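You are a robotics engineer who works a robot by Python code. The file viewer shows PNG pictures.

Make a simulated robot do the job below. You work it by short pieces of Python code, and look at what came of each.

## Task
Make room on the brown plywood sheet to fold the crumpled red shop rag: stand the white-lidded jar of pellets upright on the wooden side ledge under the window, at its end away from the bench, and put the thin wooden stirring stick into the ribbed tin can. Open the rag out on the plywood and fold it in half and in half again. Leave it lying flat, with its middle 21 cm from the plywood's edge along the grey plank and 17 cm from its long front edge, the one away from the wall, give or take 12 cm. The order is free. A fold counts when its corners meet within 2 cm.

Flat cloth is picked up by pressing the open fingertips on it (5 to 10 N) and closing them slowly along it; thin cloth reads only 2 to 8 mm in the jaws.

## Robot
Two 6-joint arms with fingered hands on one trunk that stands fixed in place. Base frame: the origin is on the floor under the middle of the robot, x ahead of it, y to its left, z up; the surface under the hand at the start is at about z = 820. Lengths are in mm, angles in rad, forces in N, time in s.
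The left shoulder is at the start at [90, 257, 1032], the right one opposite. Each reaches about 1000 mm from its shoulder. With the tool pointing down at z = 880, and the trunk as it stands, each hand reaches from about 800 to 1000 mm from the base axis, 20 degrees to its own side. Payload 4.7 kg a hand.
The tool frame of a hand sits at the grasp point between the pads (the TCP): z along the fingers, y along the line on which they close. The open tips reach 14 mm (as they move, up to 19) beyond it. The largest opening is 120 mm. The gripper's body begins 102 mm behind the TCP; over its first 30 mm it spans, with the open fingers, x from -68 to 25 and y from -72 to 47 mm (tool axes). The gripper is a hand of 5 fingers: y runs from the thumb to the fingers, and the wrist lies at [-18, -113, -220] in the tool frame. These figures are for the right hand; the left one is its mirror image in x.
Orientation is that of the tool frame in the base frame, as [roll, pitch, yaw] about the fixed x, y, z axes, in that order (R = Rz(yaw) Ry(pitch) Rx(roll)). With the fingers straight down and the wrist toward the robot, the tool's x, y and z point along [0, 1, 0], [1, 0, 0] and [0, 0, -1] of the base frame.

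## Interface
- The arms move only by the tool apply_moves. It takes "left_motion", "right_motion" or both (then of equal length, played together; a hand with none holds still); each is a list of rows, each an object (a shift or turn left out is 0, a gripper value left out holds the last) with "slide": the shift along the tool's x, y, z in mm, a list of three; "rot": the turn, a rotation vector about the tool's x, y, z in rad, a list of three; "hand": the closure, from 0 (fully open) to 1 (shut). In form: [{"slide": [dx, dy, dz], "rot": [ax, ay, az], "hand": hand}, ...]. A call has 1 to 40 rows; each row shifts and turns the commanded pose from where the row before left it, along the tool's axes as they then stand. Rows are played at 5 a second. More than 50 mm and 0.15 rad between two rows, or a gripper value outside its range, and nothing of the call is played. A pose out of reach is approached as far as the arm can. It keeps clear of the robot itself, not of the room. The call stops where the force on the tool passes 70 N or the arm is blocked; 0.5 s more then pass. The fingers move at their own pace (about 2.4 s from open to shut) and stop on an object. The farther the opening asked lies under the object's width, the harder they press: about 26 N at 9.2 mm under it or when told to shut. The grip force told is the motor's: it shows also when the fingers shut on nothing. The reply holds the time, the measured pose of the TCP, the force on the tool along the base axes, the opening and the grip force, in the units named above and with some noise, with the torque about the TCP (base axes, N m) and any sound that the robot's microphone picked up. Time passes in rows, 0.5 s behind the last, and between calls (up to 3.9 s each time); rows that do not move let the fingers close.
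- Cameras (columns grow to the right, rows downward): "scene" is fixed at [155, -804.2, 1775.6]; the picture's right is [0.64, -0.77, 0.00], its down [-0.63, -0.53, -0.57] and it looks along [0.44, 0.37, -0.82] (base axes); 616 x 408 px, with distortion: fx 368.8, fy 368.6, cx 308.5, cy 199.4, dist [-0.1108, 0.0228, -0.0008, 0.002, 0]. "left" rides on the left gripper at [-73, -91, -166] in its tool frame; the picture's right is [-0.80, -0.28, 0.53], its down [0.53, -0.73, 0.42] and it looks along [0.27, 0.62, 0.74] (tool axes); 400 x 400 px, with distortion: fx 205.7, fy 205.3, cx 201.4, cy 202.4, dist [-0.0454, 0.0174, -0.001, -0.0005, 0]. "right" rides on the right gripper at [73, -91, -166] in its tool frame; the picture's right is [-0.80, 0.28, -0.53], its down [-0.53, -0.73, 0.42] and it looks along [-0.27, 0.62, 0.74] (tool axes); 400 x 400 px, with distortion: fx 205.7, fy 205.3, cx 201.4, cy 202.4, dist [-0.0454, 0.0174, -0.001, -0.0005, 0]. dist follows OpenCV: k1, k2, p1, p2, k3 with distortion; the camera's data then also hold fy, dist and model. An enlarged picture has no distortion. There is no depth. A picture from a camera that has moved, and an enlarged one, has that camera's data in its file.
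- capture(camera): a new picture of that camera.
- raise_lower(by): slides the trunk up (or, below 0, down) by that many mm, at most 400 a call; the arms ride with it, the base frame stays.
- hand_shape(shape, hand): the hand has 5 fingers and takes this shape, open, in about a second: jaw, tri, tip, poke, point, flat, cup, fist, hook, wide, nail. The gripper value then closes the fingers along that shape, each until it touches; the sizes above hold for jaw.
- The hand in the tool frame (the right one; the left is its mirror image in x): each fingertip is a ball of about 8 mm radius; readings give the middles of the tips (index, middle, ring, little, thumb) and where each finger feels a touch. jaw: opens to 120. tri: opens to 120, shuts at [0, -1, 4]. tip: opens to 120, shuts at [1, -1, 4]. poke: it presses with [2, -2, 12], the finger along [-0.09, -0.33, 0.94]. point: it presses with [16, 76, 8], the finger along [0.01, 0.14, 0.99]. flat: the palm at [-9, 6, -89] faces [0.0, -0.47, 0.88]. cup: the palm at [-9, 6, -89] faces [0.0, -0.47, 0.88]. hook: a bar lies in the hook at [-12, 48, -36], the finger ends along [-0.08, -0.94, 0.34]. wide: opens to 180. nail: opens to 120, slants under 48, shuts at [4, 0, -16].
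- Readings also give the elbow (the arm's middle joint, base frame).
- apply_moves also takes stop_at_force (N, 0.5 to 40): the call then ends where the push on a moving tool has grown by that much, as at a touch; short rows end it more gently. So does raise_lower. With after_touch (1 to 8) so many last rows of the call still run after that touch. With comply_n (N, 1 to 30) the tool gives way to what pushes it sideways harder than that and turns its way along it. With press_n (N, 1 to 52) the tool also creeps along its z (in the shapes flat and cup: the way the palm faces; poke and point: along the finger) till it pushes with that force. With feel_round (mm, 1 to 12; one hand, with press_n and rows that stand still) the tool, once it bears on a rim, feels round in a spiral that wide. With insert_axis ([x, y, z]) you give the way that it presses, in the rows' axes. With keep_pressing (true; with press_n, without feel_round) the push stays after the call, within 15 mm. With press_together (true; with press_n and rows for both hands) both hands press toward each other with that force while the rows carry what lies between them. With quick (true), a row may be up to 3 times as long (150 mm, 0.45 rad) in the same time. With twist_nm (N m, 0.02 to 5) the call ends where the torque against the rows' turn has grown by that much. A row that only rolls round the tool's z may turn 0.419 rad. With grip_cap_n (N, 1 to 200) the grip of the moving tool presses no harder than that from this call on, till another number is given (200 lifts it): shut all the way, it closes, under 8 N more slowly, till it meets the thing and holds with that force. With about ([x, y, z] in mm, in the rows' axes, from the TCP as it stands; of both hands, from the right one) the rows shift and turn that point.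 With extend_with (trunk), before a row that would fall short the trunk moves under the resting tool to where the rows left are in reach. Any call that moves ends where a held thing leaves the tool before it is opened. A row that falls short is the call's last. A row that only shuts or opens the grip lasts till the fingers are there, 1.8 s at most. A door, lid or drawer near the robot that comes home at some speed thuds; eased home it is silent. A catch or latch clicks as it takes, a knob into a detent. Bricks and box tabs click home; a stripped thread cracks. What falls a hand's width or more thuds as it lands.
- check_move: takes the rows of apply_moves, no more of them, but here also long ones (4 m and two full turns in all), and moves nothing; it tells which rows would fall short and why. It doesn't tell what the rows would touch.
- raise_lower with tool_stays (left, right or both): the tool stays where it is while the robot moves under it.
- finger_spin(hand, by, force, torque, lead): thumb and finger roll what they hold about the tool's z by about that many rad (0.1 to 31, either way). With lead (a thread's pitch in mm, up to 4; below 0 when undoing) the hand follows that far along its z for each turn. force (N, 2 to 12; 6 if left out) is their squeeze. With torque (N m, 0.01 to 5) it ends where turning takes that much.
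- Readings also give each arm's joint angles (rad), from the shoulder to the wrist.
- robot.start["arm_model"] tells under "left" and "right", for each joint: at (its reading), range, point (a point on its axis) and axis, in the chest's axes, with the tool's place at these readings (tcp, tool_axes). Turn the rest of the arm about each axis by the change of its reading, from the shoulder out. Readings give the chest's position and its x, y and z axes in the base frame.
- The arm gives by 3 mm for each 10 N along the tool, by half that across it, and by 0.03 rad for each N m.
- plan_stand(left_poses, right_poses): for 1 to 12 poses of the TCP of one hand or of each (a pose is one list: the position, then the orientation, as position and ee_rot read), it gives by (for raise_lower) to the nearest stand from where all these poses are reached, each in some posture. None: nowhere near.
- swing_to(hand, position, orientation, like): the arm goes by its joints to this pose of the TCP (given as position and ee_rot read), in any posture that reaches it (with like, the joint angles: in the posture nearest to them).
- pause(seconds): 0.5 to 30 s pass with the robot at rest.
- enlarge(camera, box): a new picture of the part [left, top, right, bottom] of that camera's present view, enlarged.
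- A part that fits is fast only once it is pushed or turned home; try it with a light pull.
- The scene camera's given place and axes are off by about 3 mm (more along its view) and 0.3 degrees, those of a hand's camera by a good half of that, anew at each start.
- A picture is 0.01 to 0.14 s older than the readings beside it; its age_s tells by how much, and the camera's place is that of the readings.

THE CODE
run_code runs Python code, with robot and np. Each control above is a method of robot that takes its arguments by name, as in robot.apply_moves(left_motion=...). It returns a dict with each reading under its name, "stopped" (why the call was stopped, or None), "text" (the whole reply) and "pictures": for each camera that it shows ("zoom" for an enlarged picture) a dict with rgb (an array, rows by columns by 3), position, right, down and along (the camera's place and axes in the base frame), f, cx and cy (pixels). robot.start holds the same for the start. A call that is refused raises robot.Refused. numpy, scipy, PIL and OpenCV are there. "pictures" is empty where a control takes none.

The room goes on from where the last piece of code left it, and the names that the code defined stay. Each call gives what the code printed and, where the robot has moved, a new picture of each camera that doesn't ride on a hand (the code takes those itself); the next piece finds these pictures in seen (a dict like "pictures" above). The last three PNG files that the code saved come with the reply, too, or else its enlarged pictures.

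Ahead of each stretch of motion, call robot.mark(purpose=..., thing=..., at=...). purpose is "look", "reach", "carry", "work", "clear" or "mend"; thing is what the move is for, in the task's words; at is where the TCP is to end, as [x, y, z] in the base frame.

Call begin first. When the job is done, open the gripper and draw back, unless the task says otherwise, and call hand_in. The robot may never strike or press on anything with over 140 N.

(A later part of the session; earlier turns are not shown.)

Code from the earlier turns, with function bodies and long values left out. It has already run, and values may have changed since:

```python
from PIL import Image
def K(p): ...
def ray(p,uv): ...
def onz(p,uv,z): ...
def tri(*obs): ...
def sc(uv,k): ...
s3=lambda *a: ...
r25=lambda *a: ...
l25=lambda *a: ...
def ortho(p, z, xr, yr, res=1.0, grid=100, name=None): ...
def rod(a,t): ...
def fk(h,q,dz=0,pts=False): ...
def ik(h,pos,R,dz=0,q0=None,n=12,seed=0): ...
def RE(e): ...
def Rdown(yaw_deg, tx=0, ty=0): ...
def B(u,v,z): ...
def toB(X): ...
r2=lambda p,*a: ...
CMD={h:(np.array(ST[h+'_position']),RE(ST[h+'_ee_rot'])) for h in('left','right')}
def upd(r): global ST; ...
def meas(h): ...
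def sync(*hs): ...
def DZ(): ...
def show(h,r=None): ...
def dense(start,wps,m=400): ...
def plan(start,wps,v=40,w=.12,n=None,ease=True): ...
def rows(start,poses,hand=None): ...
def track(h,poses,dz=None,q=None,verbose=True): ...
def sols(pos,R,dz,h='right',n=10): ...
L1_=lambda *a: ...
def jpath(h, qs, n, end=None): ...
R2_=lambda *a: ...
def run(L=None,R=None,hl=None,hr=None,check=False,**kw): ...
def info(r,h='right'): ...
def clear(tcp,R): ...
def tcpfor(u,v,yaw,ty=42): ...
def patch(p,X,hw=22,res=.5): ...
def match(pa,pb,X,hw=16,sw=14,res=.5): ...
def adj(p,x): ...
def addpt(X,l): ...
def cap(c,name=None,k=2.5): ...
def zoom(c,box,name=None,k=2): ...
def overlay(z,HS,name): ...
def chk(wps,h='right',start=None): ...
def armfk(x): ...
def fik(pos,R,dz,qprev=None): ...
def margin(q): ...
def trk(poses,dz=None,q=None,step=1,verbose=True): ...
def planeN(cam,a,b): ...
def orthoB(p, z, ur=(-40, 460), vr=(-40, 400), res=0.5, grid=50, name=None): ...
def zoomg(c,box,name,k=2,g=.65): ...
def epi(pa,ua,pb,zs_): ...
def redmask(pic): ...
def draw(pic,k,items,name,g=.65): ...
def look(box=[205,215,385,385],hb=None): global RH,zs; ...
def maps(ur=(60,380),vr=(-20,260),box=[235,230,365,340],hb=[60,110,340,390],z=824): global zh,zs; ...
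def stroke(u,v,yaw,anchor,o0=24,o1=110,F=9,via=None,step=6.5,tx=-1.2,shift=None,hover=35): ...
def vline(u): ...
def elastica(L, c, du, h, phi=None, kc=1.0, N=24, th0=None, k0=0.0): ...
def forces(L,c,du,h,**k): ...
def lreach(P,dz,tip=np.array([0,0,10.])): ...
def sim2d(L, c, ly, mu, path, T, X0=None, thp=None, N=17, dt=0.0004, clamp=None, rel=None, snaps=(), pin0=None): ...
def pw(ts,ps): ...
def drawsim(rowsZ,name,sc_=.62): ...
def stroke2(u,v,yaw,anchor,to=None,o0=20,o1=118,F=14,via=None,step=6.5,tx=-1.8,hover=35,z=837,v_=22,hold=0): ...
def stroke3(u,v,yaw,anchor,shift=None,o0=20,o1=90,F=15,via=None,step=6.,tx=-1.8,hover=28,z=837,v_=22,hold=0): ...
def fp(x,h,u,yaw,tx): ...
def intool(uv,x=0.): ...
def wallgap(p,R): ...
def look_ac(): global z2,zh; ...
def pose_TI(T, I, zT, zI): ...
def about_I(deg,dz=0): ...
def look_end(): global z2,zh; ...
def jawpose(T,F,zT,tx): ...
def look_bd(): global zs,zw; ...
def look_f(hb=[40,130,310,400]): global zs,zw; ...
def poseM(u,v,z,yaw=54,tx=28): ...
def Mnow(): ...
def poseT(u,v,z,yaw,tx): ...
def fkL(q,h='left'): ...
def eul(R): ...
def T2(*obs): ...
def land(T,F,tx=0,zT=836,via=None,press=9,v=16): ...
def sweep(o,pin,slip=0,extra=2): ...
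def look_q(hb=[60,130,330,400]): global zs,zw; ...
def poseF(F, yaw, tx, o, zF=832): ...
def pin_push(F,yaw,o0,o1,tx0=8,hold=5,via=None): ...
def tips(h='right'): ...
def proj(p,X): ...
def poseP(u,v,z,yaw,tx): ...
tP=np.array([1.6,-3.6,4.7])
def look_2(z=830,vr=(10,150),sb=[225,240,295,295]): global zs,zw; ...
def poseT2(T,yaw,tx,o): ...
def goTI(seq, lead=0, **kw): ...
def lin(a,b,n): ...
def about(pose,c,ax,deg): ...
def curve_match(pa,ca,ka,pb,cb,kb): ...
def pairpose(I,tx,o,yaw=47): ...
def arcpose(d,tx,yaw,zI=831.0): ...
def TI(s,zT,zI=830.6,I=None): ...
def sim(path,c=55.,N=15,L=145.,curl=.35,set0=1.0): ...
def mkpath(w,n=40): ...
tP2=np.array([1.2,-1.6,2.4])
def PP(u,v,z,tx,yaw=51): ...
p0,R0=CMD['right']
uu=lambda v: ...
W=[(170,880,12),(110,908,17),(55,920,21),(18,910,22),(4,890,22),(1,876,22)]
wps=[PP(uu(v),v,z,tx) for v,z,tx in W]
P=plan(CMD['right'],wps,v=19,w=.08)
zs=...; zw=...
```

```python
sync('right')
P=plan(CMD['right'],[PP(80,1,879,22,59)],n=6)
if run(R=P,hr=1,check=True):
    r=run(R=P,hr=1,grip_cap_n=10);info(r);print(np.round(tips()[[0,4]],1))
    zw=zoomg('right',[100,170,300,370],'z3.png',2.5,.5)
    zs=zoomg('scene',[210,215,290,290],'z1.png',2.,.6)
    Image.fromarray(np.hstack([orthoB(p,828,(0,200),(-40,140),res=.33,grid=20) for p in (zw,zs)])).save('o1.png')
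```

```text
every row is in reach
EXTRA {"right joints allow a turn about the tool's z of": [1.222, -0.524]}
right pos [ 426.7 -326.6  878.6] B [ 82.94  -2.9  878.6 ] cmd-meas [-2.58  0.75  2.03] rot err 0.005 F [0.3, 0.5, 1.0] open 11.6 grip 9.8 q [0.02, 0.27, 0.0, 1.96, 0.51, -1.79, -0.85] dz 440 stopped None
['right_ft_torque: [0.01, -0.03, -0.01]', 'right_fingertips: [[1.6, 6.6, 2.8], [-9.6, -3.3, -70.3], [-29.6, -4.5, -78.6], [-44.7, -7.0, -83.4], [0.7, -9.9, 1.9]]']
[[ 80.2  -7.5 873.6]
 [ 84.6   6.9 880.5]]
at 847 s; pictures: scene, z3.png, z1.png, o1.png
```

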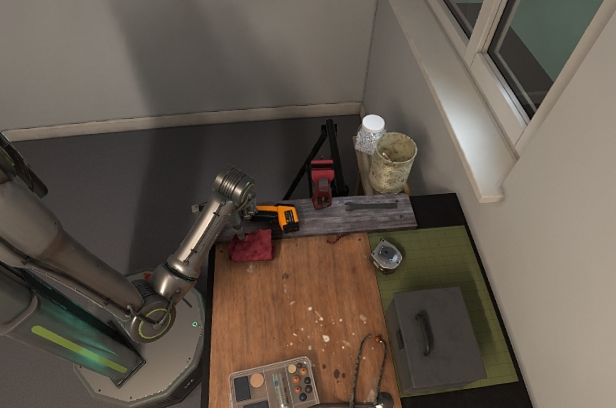

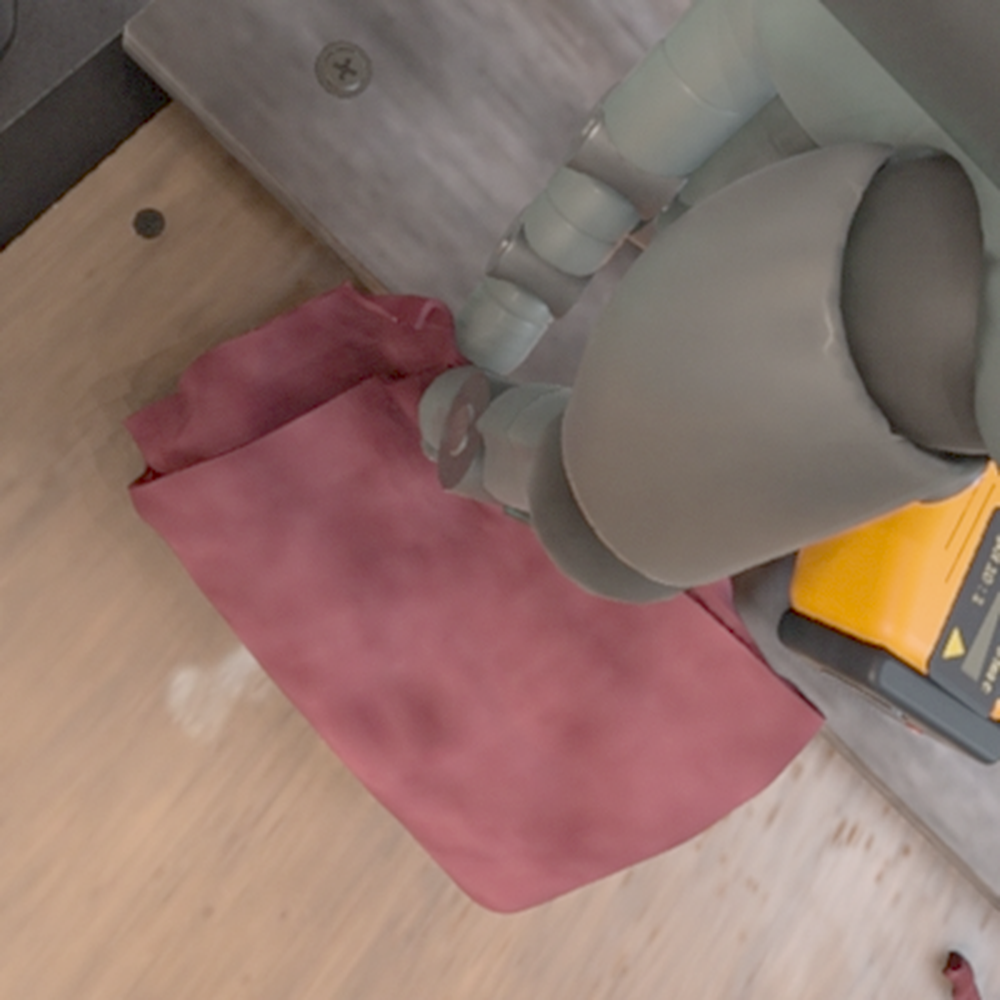

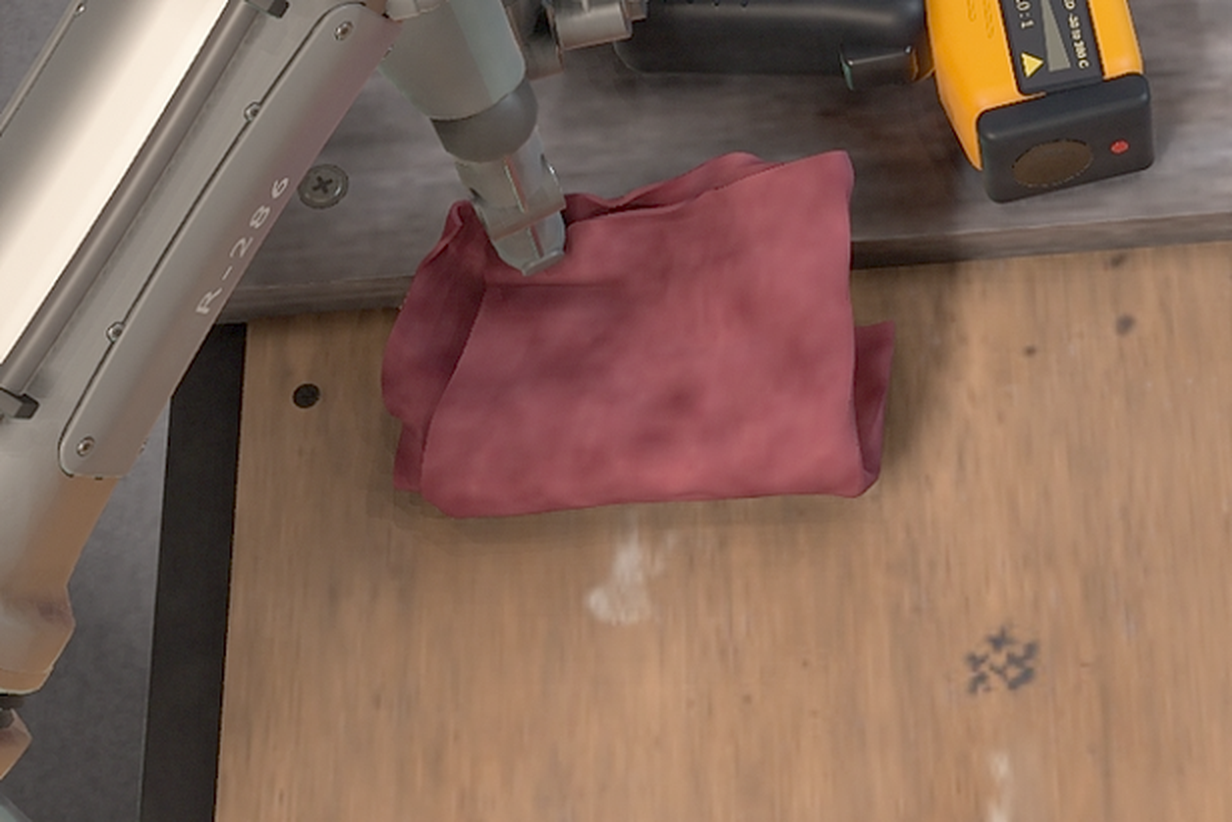

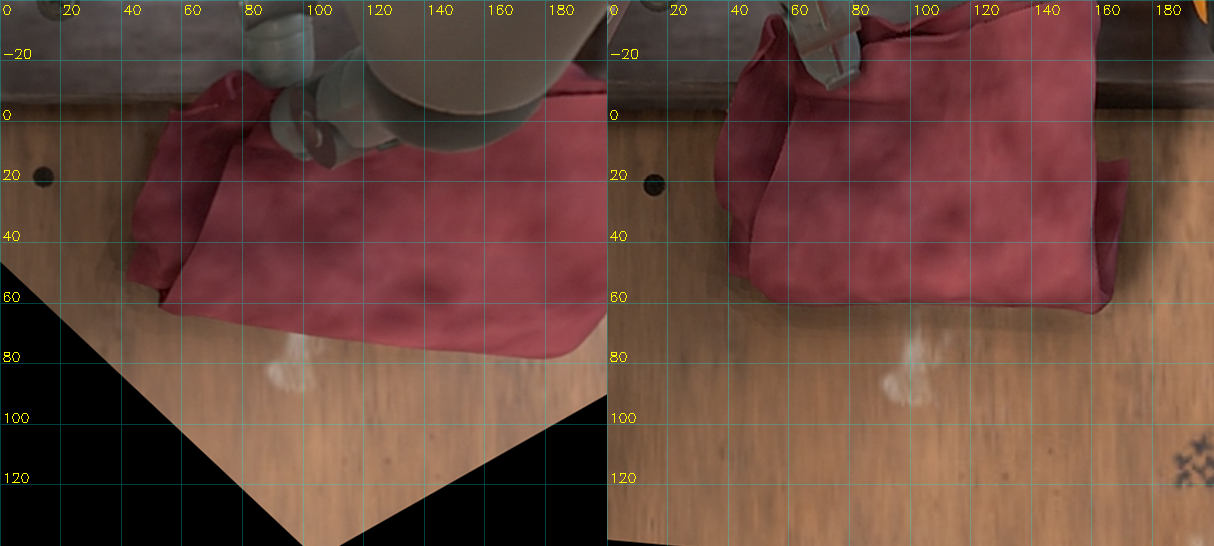

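```python
print(np.round(toB(zw['position']),1))
print('HR',T2((zw,(823,718),2.5),(zs,(848,153),2)))
print('A',T2((zw,(440,302),2.5),(zs,(460,203),2)))
print('Cside crease',T2((zw,(130,487),2.5),(zs,(423,495),2)))
print('hinge crease',T2((zw,(505,910),2.5),(zs,(860,490),2)))
for nm,p,uv,k in [('HL',zs,(893,322),2),('D?',zw,(350,283),2.5)]:
    print(nm,[np.round(toB(onz(p,np.array(uv)/k,z)),1) for z in (825,830,835,845)])
zw2=zoomg('right',[140,205,210,275],'z2.png',2.5,.4)
zs2=zoomg('scene',[226,228,262,266],'z4.png',2.,.5)
```

```text
[  16.    38.8 1066.7]
HR (array([166.9,   5.2, 904.9]), [0.1, 0.1])
A (array([ 64.2,  -4.6, 878.7]), [0.1, 0.1])
Cside crease (array([ 50.5,  59.8, 841.9]), [0.3, 0.3])
hinge crease (array([165.4,  73.1, 856.3]), [2.8, 2.8])
HL [array([172. ,  11.4, 825. ]), array([172.3,  14.1, 830. ]), array([172.6,  16.8, 835. ]), array([173.1,  22.2, 845. ])]
D? [array([ 57.9,  -4.5, 825. ]), array([ 57. ,  -3.6, 830. ]), array([ 56.1,  -2.7, 835. ]), array([ 54.4,  -0.9, 845. ])]
at 847 s; pictures: z2.png, z4.png
```

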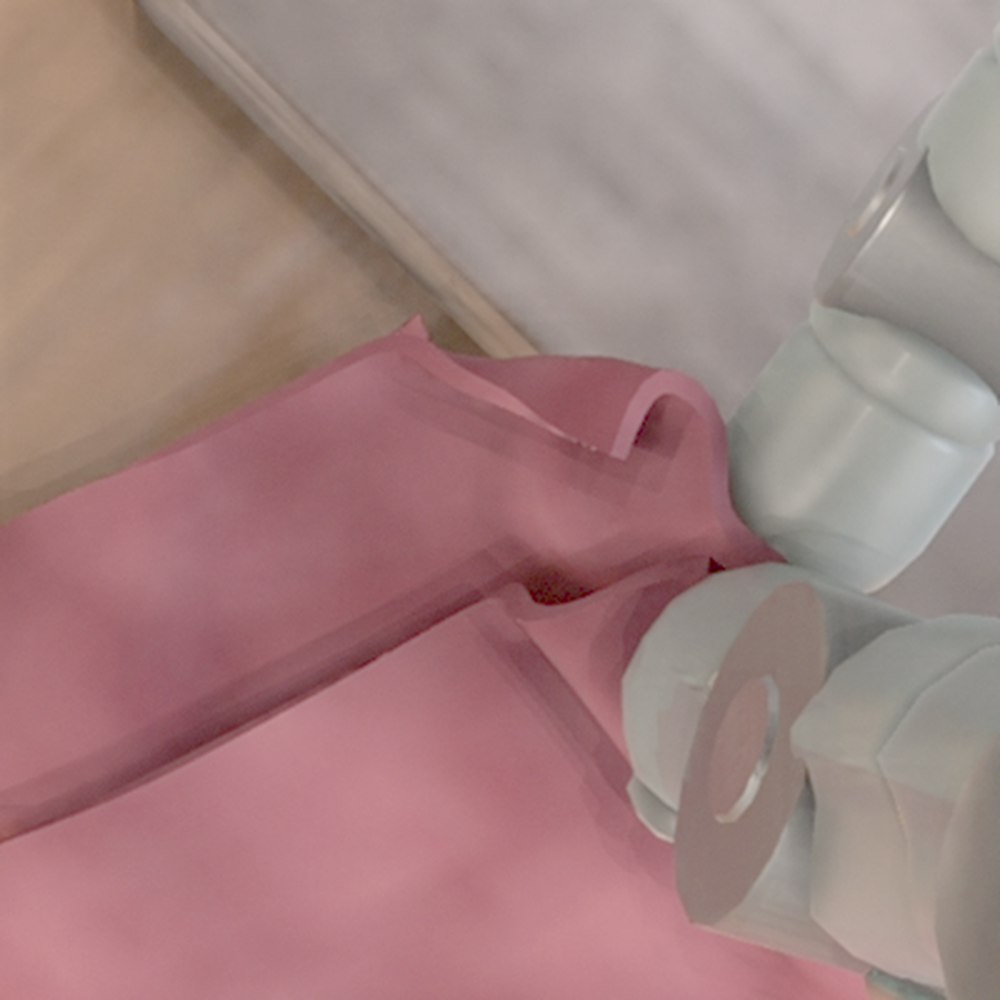

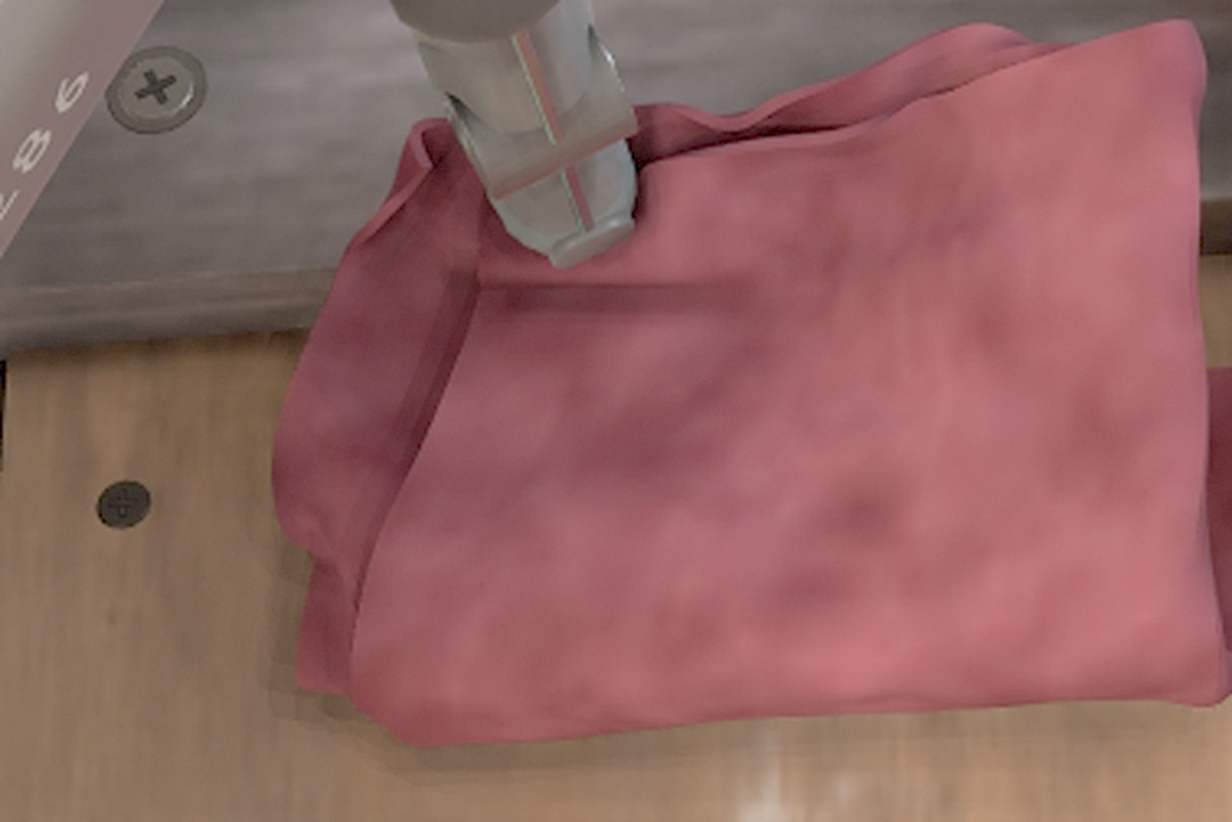

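```python
P=plan(CMD['right'],[PP(79.5,4.5,853,22,59)],n=6)
if run(R=P,hr=1,check=True):
    r=run(R=P,hr=1,grip_cap_n=10);info(r);print(np.round(tips()[[0,4]],1))
    zw=zoomg('right',[100,170,300,370],'z3.png',2.5,.5)
    zs=zoomg('scene',[210,215,290,290],'z1.png',2.,.6)
    zw2=zoomg('right',[135,200,215,280],'z2.png',2.5,.4)
```

```text
every row is in reach
EXTRA {"right joints allow a turn about the tool's z of": [1.222, -0.524]}
right pos [ 421.3 -329.3  854.9] B [ 81.03   2.83 854.9 ] cmd-meas [-0.01  1.33 -0.27] rot err 0.005 F [0.2, -0.2, 0.2] open 11.6 grip 10.0 q [-0.0, 0.26, 0.0, 1.9, 0.49, -1.72, -0.89] dz 440 stopped None
['right_ft_torque: [0.03, 0.0, 0.02]', 'right_fingertips: [[1.6, 6.6, 2.8], [-9.6, -3.3, -70.3], [-29.6, -4.5, -78.6], [-44.7, -7.0, -83.4], [0.7, -9.9, 1.9]]']
[[ 78.3  -1.7 849.9]
 [ 82.7  12.6 856.8]]
at 849 s; pictures: scene, z3.png, z1.png, z2.png
```

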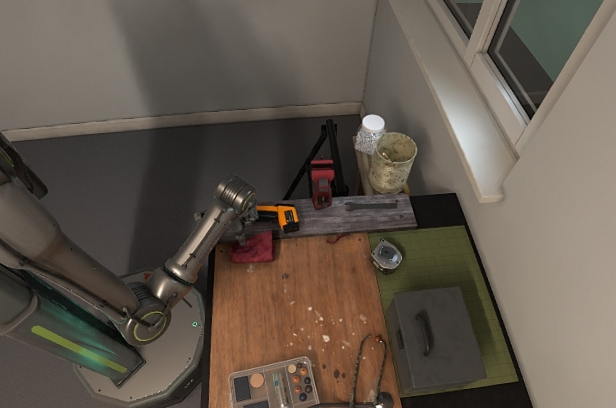

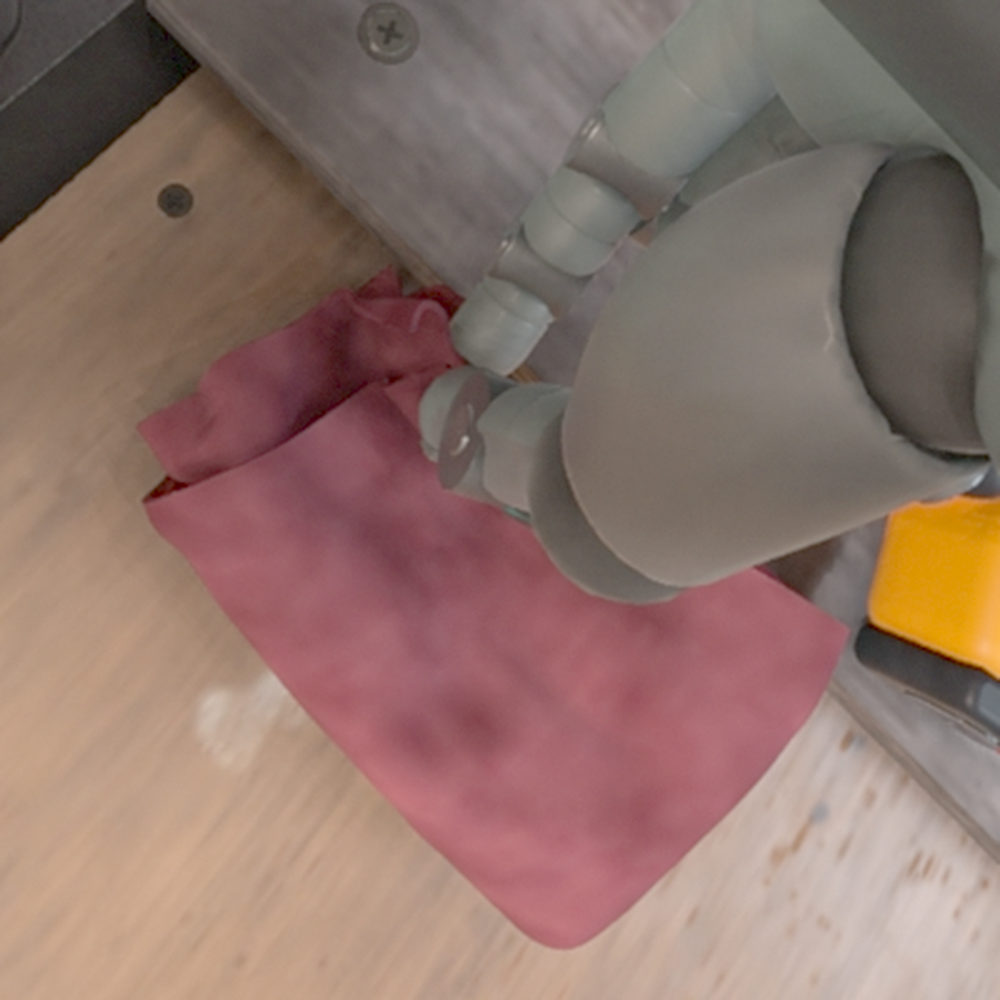

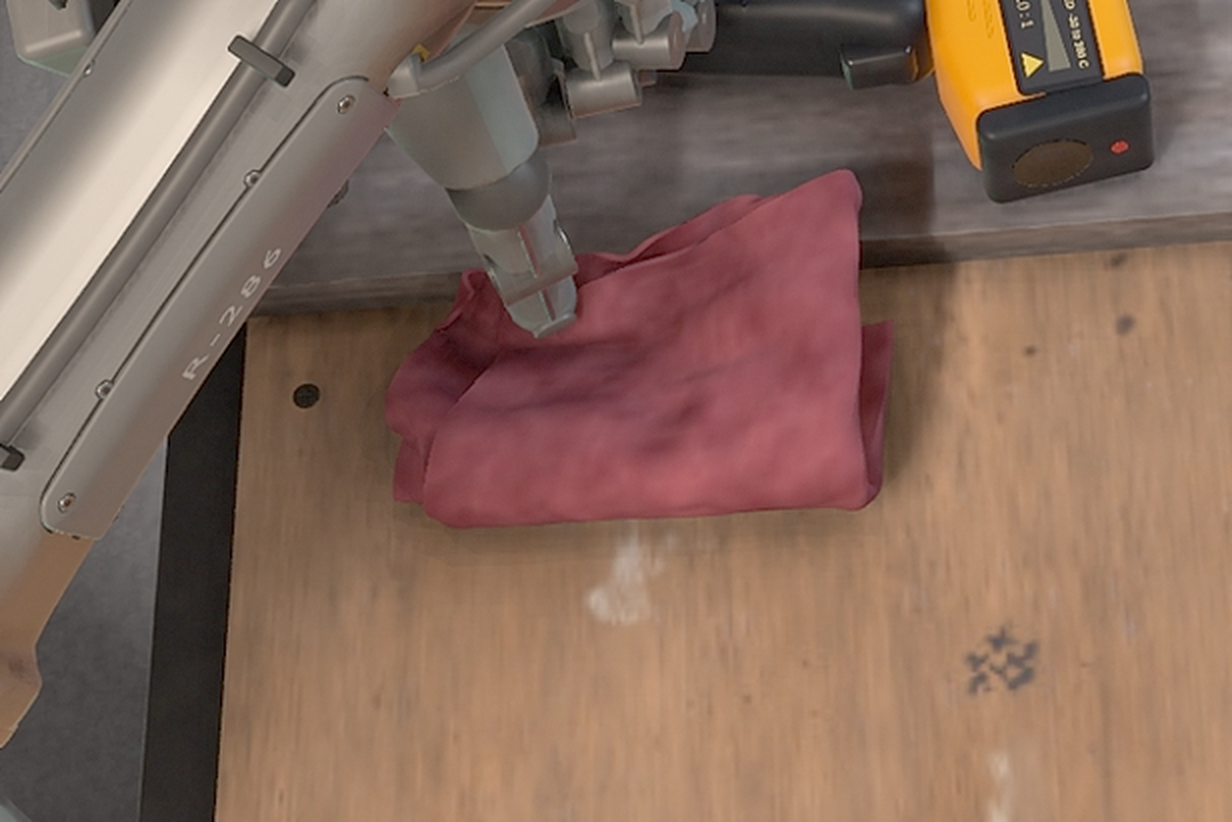

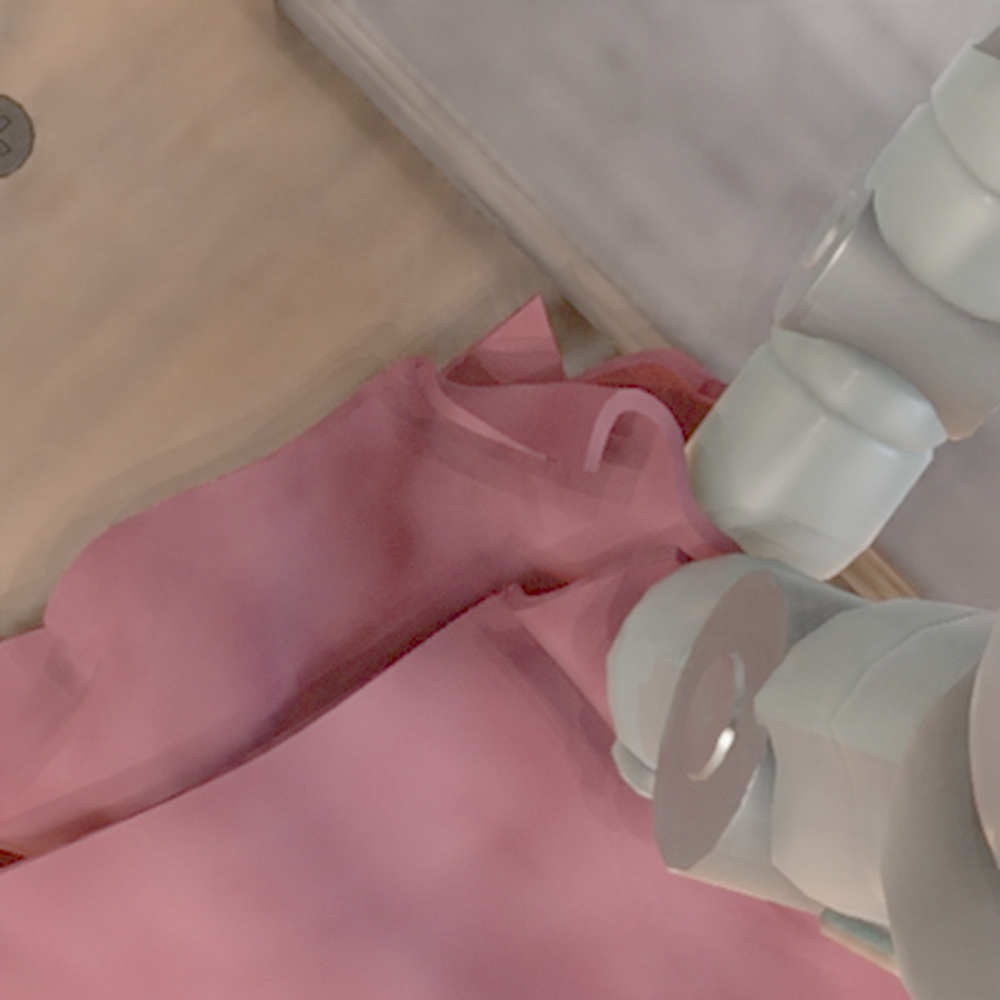

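```python
zs2=zoomg('scene',[226,232,262,270],'z4.png',2.,.5)
print(np.round(toB(zw['position']),1))
print('HR',T2((zw,(850,632),2.5),(zs,(850,172),2)))
for nm,uv in [('D',(540,295)),('B',(715,390)),('A',(592,470)),('Atop',(630,395)),('C',(510,590)),('Ctop',(682,550))]:
    print(nm,[np.round(toB(onz(zw2,np.array(uv)/2.5,z)),1) for z in (830,840,850,857)])
print('HL',[np.round(toB(onz(zs,np.array((892,321))/2,z)),1) for z in (825,830,835)])
```

```text
[  15.3   45.2 1040.7]
HR (array([165.1,  -5.3, 876. ]), [0.9, 0.9])
D [array([ 55.9,  -1.6, 830. ]), array([ 54. ,   0.6, 840. ]), array([ 52.1,   2.8, 850. ]), array([ 50.7,   4.4, 857. ])]
B [array([ 73.1,  -6.7, 830. ]), array([ 70.4,  -4.2, 840. ]), array([ 67.6,  -1.8, 850. ]), array([ 65.7,  -0.1, 857. ])]
A [array([ 69.6,   5.9, 830. ]), array([ 67. ,   7.7, 840. ]), array([ 64.5,   9.6, 850. ]), array([ 62.7,  10.9, 857. ])]
Atop [array([ 67.7,  -1.1, 830. ]), array([ 65.2,   1.1, 840. ]), array([ 62.7,   3.3, 850. ]), array([ 61. ,   4.9, 857. ])]
C [array([ 71.2,  17.8, 830. ]), array([ 68.6,  19.1, 840. ]), array([ 65.9,  20.4, 850. ]), array([ 64.1,  21.3, 857. ])]
Ctop [array([ 80.4,   5.3, 830. ]), array([ 77.3,   7.2, 840. ]), array([ 74.2,   9. , 850. ]), array([ 72. ,  10.4, 857. ])]
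HL [array([171.7,  11. , 825. ]), array([172. ,  13.7, 830. ]), array([172.3,  16.4, 835. ])]
at 849 s; pictures: z4.png
```

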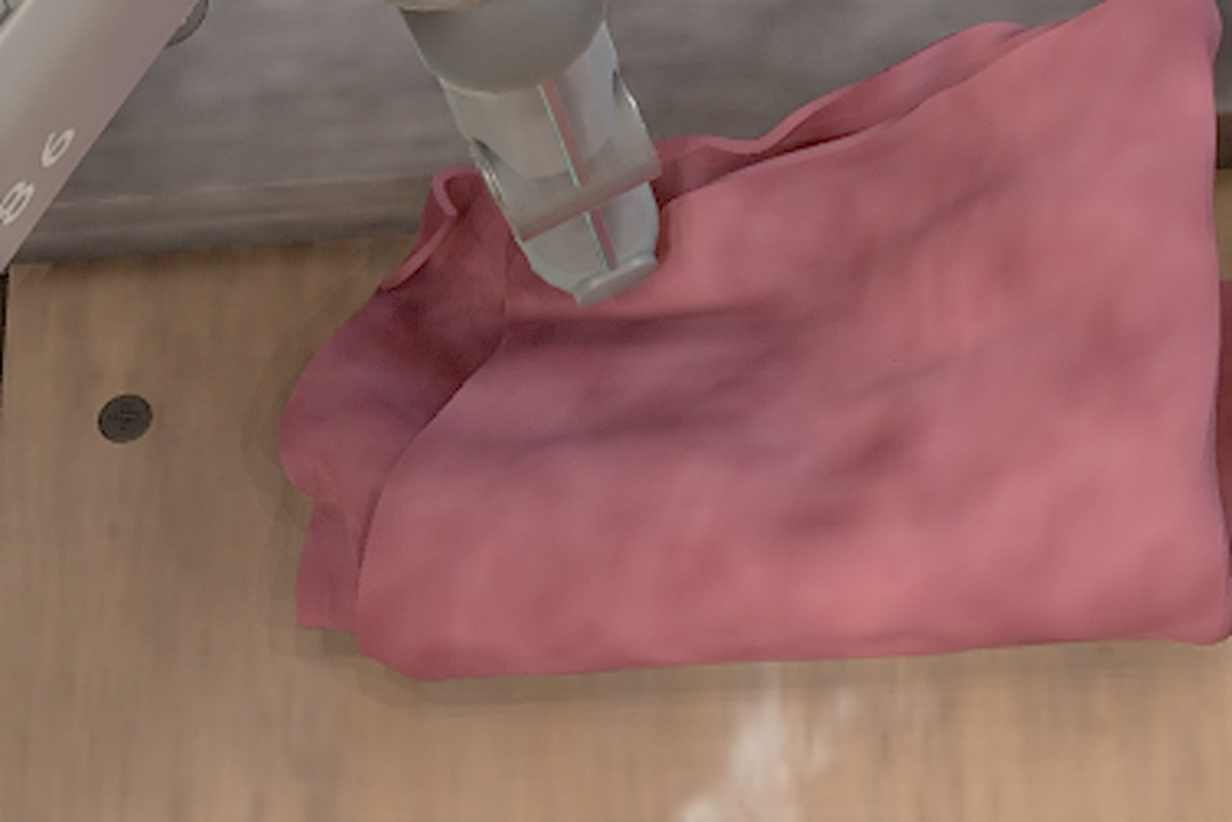

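```python
P=plan(CMD['right'],[PP(82.5,-4.5,853.3,22,59)],n=4)
r=run(R=P,hr=1,grip_cap_n=10);info(r);print(np.round(tips()[[0,4]],1))
zw=zoomg('right',[100,170,300,370],'z3.png',2.5,.5)
zs=zoomg('scene',[210,215,290,290],'z1.png',2.,.6)
zw2=zoomg('right',[135,200,215,280],'z2.png',2.5,.4)
```

```text
EXTRA {"right joints allow a turn about the tool's z of": [1.222, -0.524]}
right pos [ 430.3 -323.9  852.6] B [ 83.58  -7.35 852.6 ] cmd-meas [-0.53  0.17  2.33] rot err 0.005 F [0.2, -0.4, -0.8] open 11.6 grip 10.3 q [0.02, 0.25, 0.0, 1.89, 0.48, -1.72, -0.89] dz 440 stopped None
['right_ft_torque: [0.0, -0.01, 0.01]', 'right_fingertips: [[1.6, 6.6, 2.8], [-9.6, -3.3, -70.3], [-29.6, -4.5, -78.6], [-44.7, -7.0, -83.4], [0.7, -9.9, 1.9]]']
[[ 80.8 -11.9 847.6]
 [ 85.3   2.4 854.5]]
at 850 s; pictures: scene, z3.png, z1.png, z2.png
```

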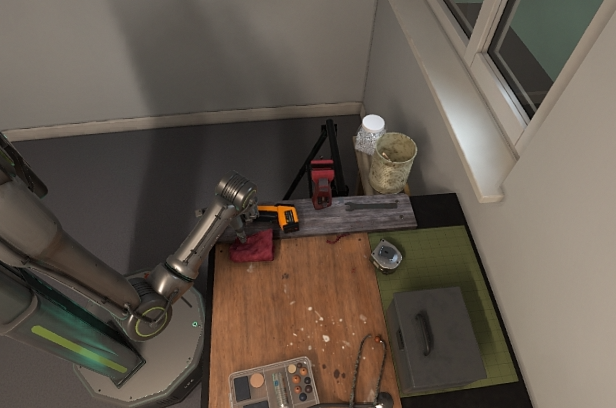

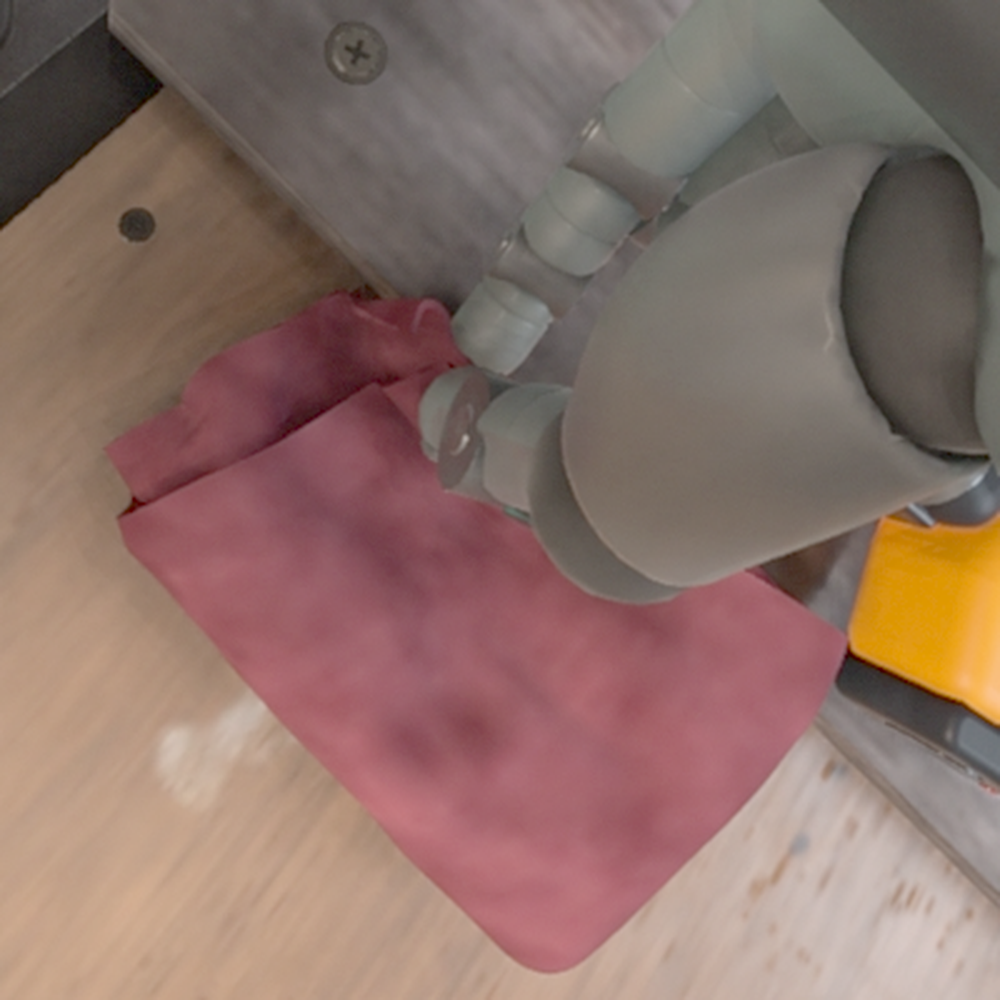

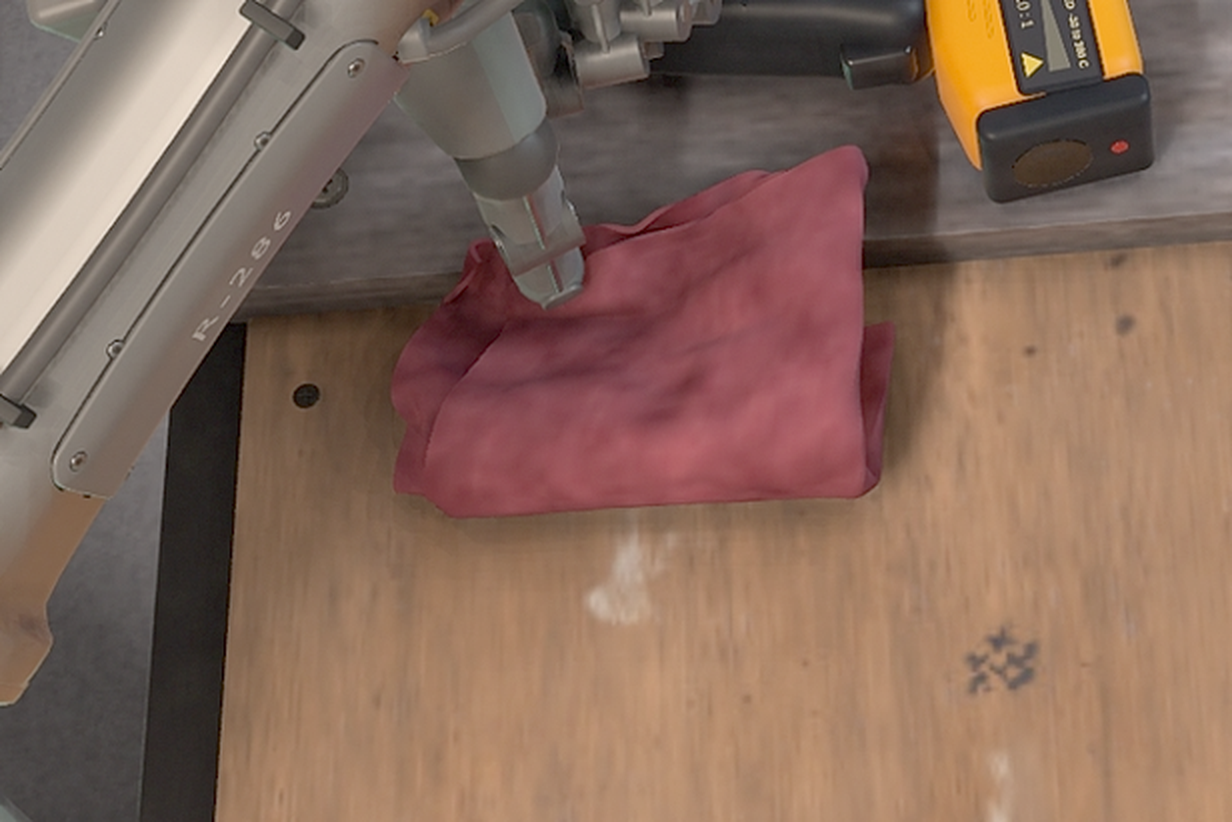

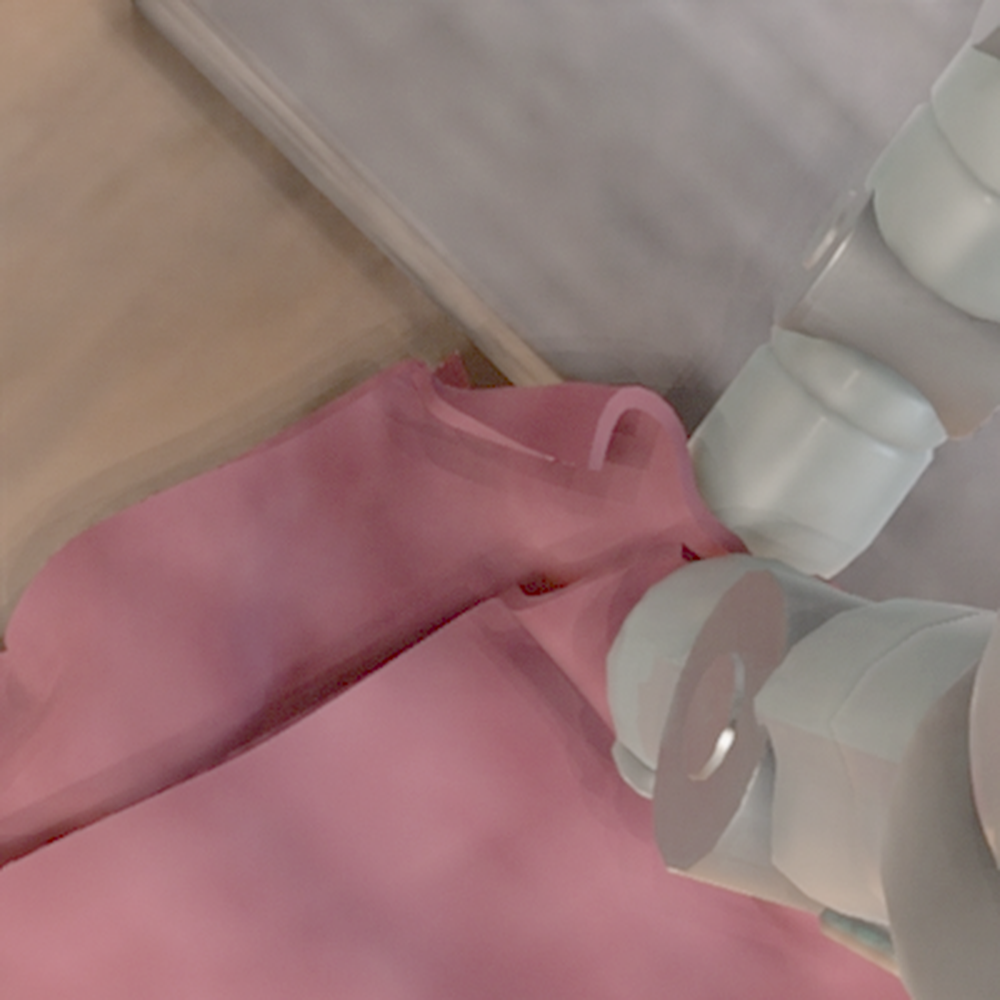

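```python
P=plan(CMD['right'],[PP(84.5,4,857,22,56),PP(85.5,12,852,22,53)],n=6)
r=run(R=P,hr=1,grip_cap_n=10);info(r);print(np.round(tips()[[0,4]],1))
zw=zoomg('right',[100,170,300,370],'z3.png',2.5,.5)
zs=zoomg('scene',[210,215,290,290],'z1.png',2.,.6)
zw2=zoomg('right',[135,200,215,280],'z2.png',2.5,.4)
```

```text
EXTRA {"right joints allow a turn about the tool's z of": [1.396, -0.698]}
right pos [ 422.8 -337.6  850.8] B [ 87.96   7.64 850.8 ] cmd-meas [-2.44 -0.16  2.83] rot err 0.008 F [0.0, 0.3, -0.3] open 11.6 grip 9.7 q [-0.01, 0.28, 0.0, 1.9, 0.5, -1.69, -0.8] dz 440 stopped None
['right_ft_torque: [0.03, -0.01, 0.01]', 'right_fingertips: [[1.9, 7.1, 2.3], [-9.6, -3.3, -70.3], [-29.6, -4.5, -78.6], [-44.7, -7.0, -83.4], [0.7, -9.9, 1.9]]']
[[ 85.2   2.2 846. ]
 [ 88.7  17.5 852.7]]
at 851 s; pictures: scene, z3.png, z1.png, z2.png
```

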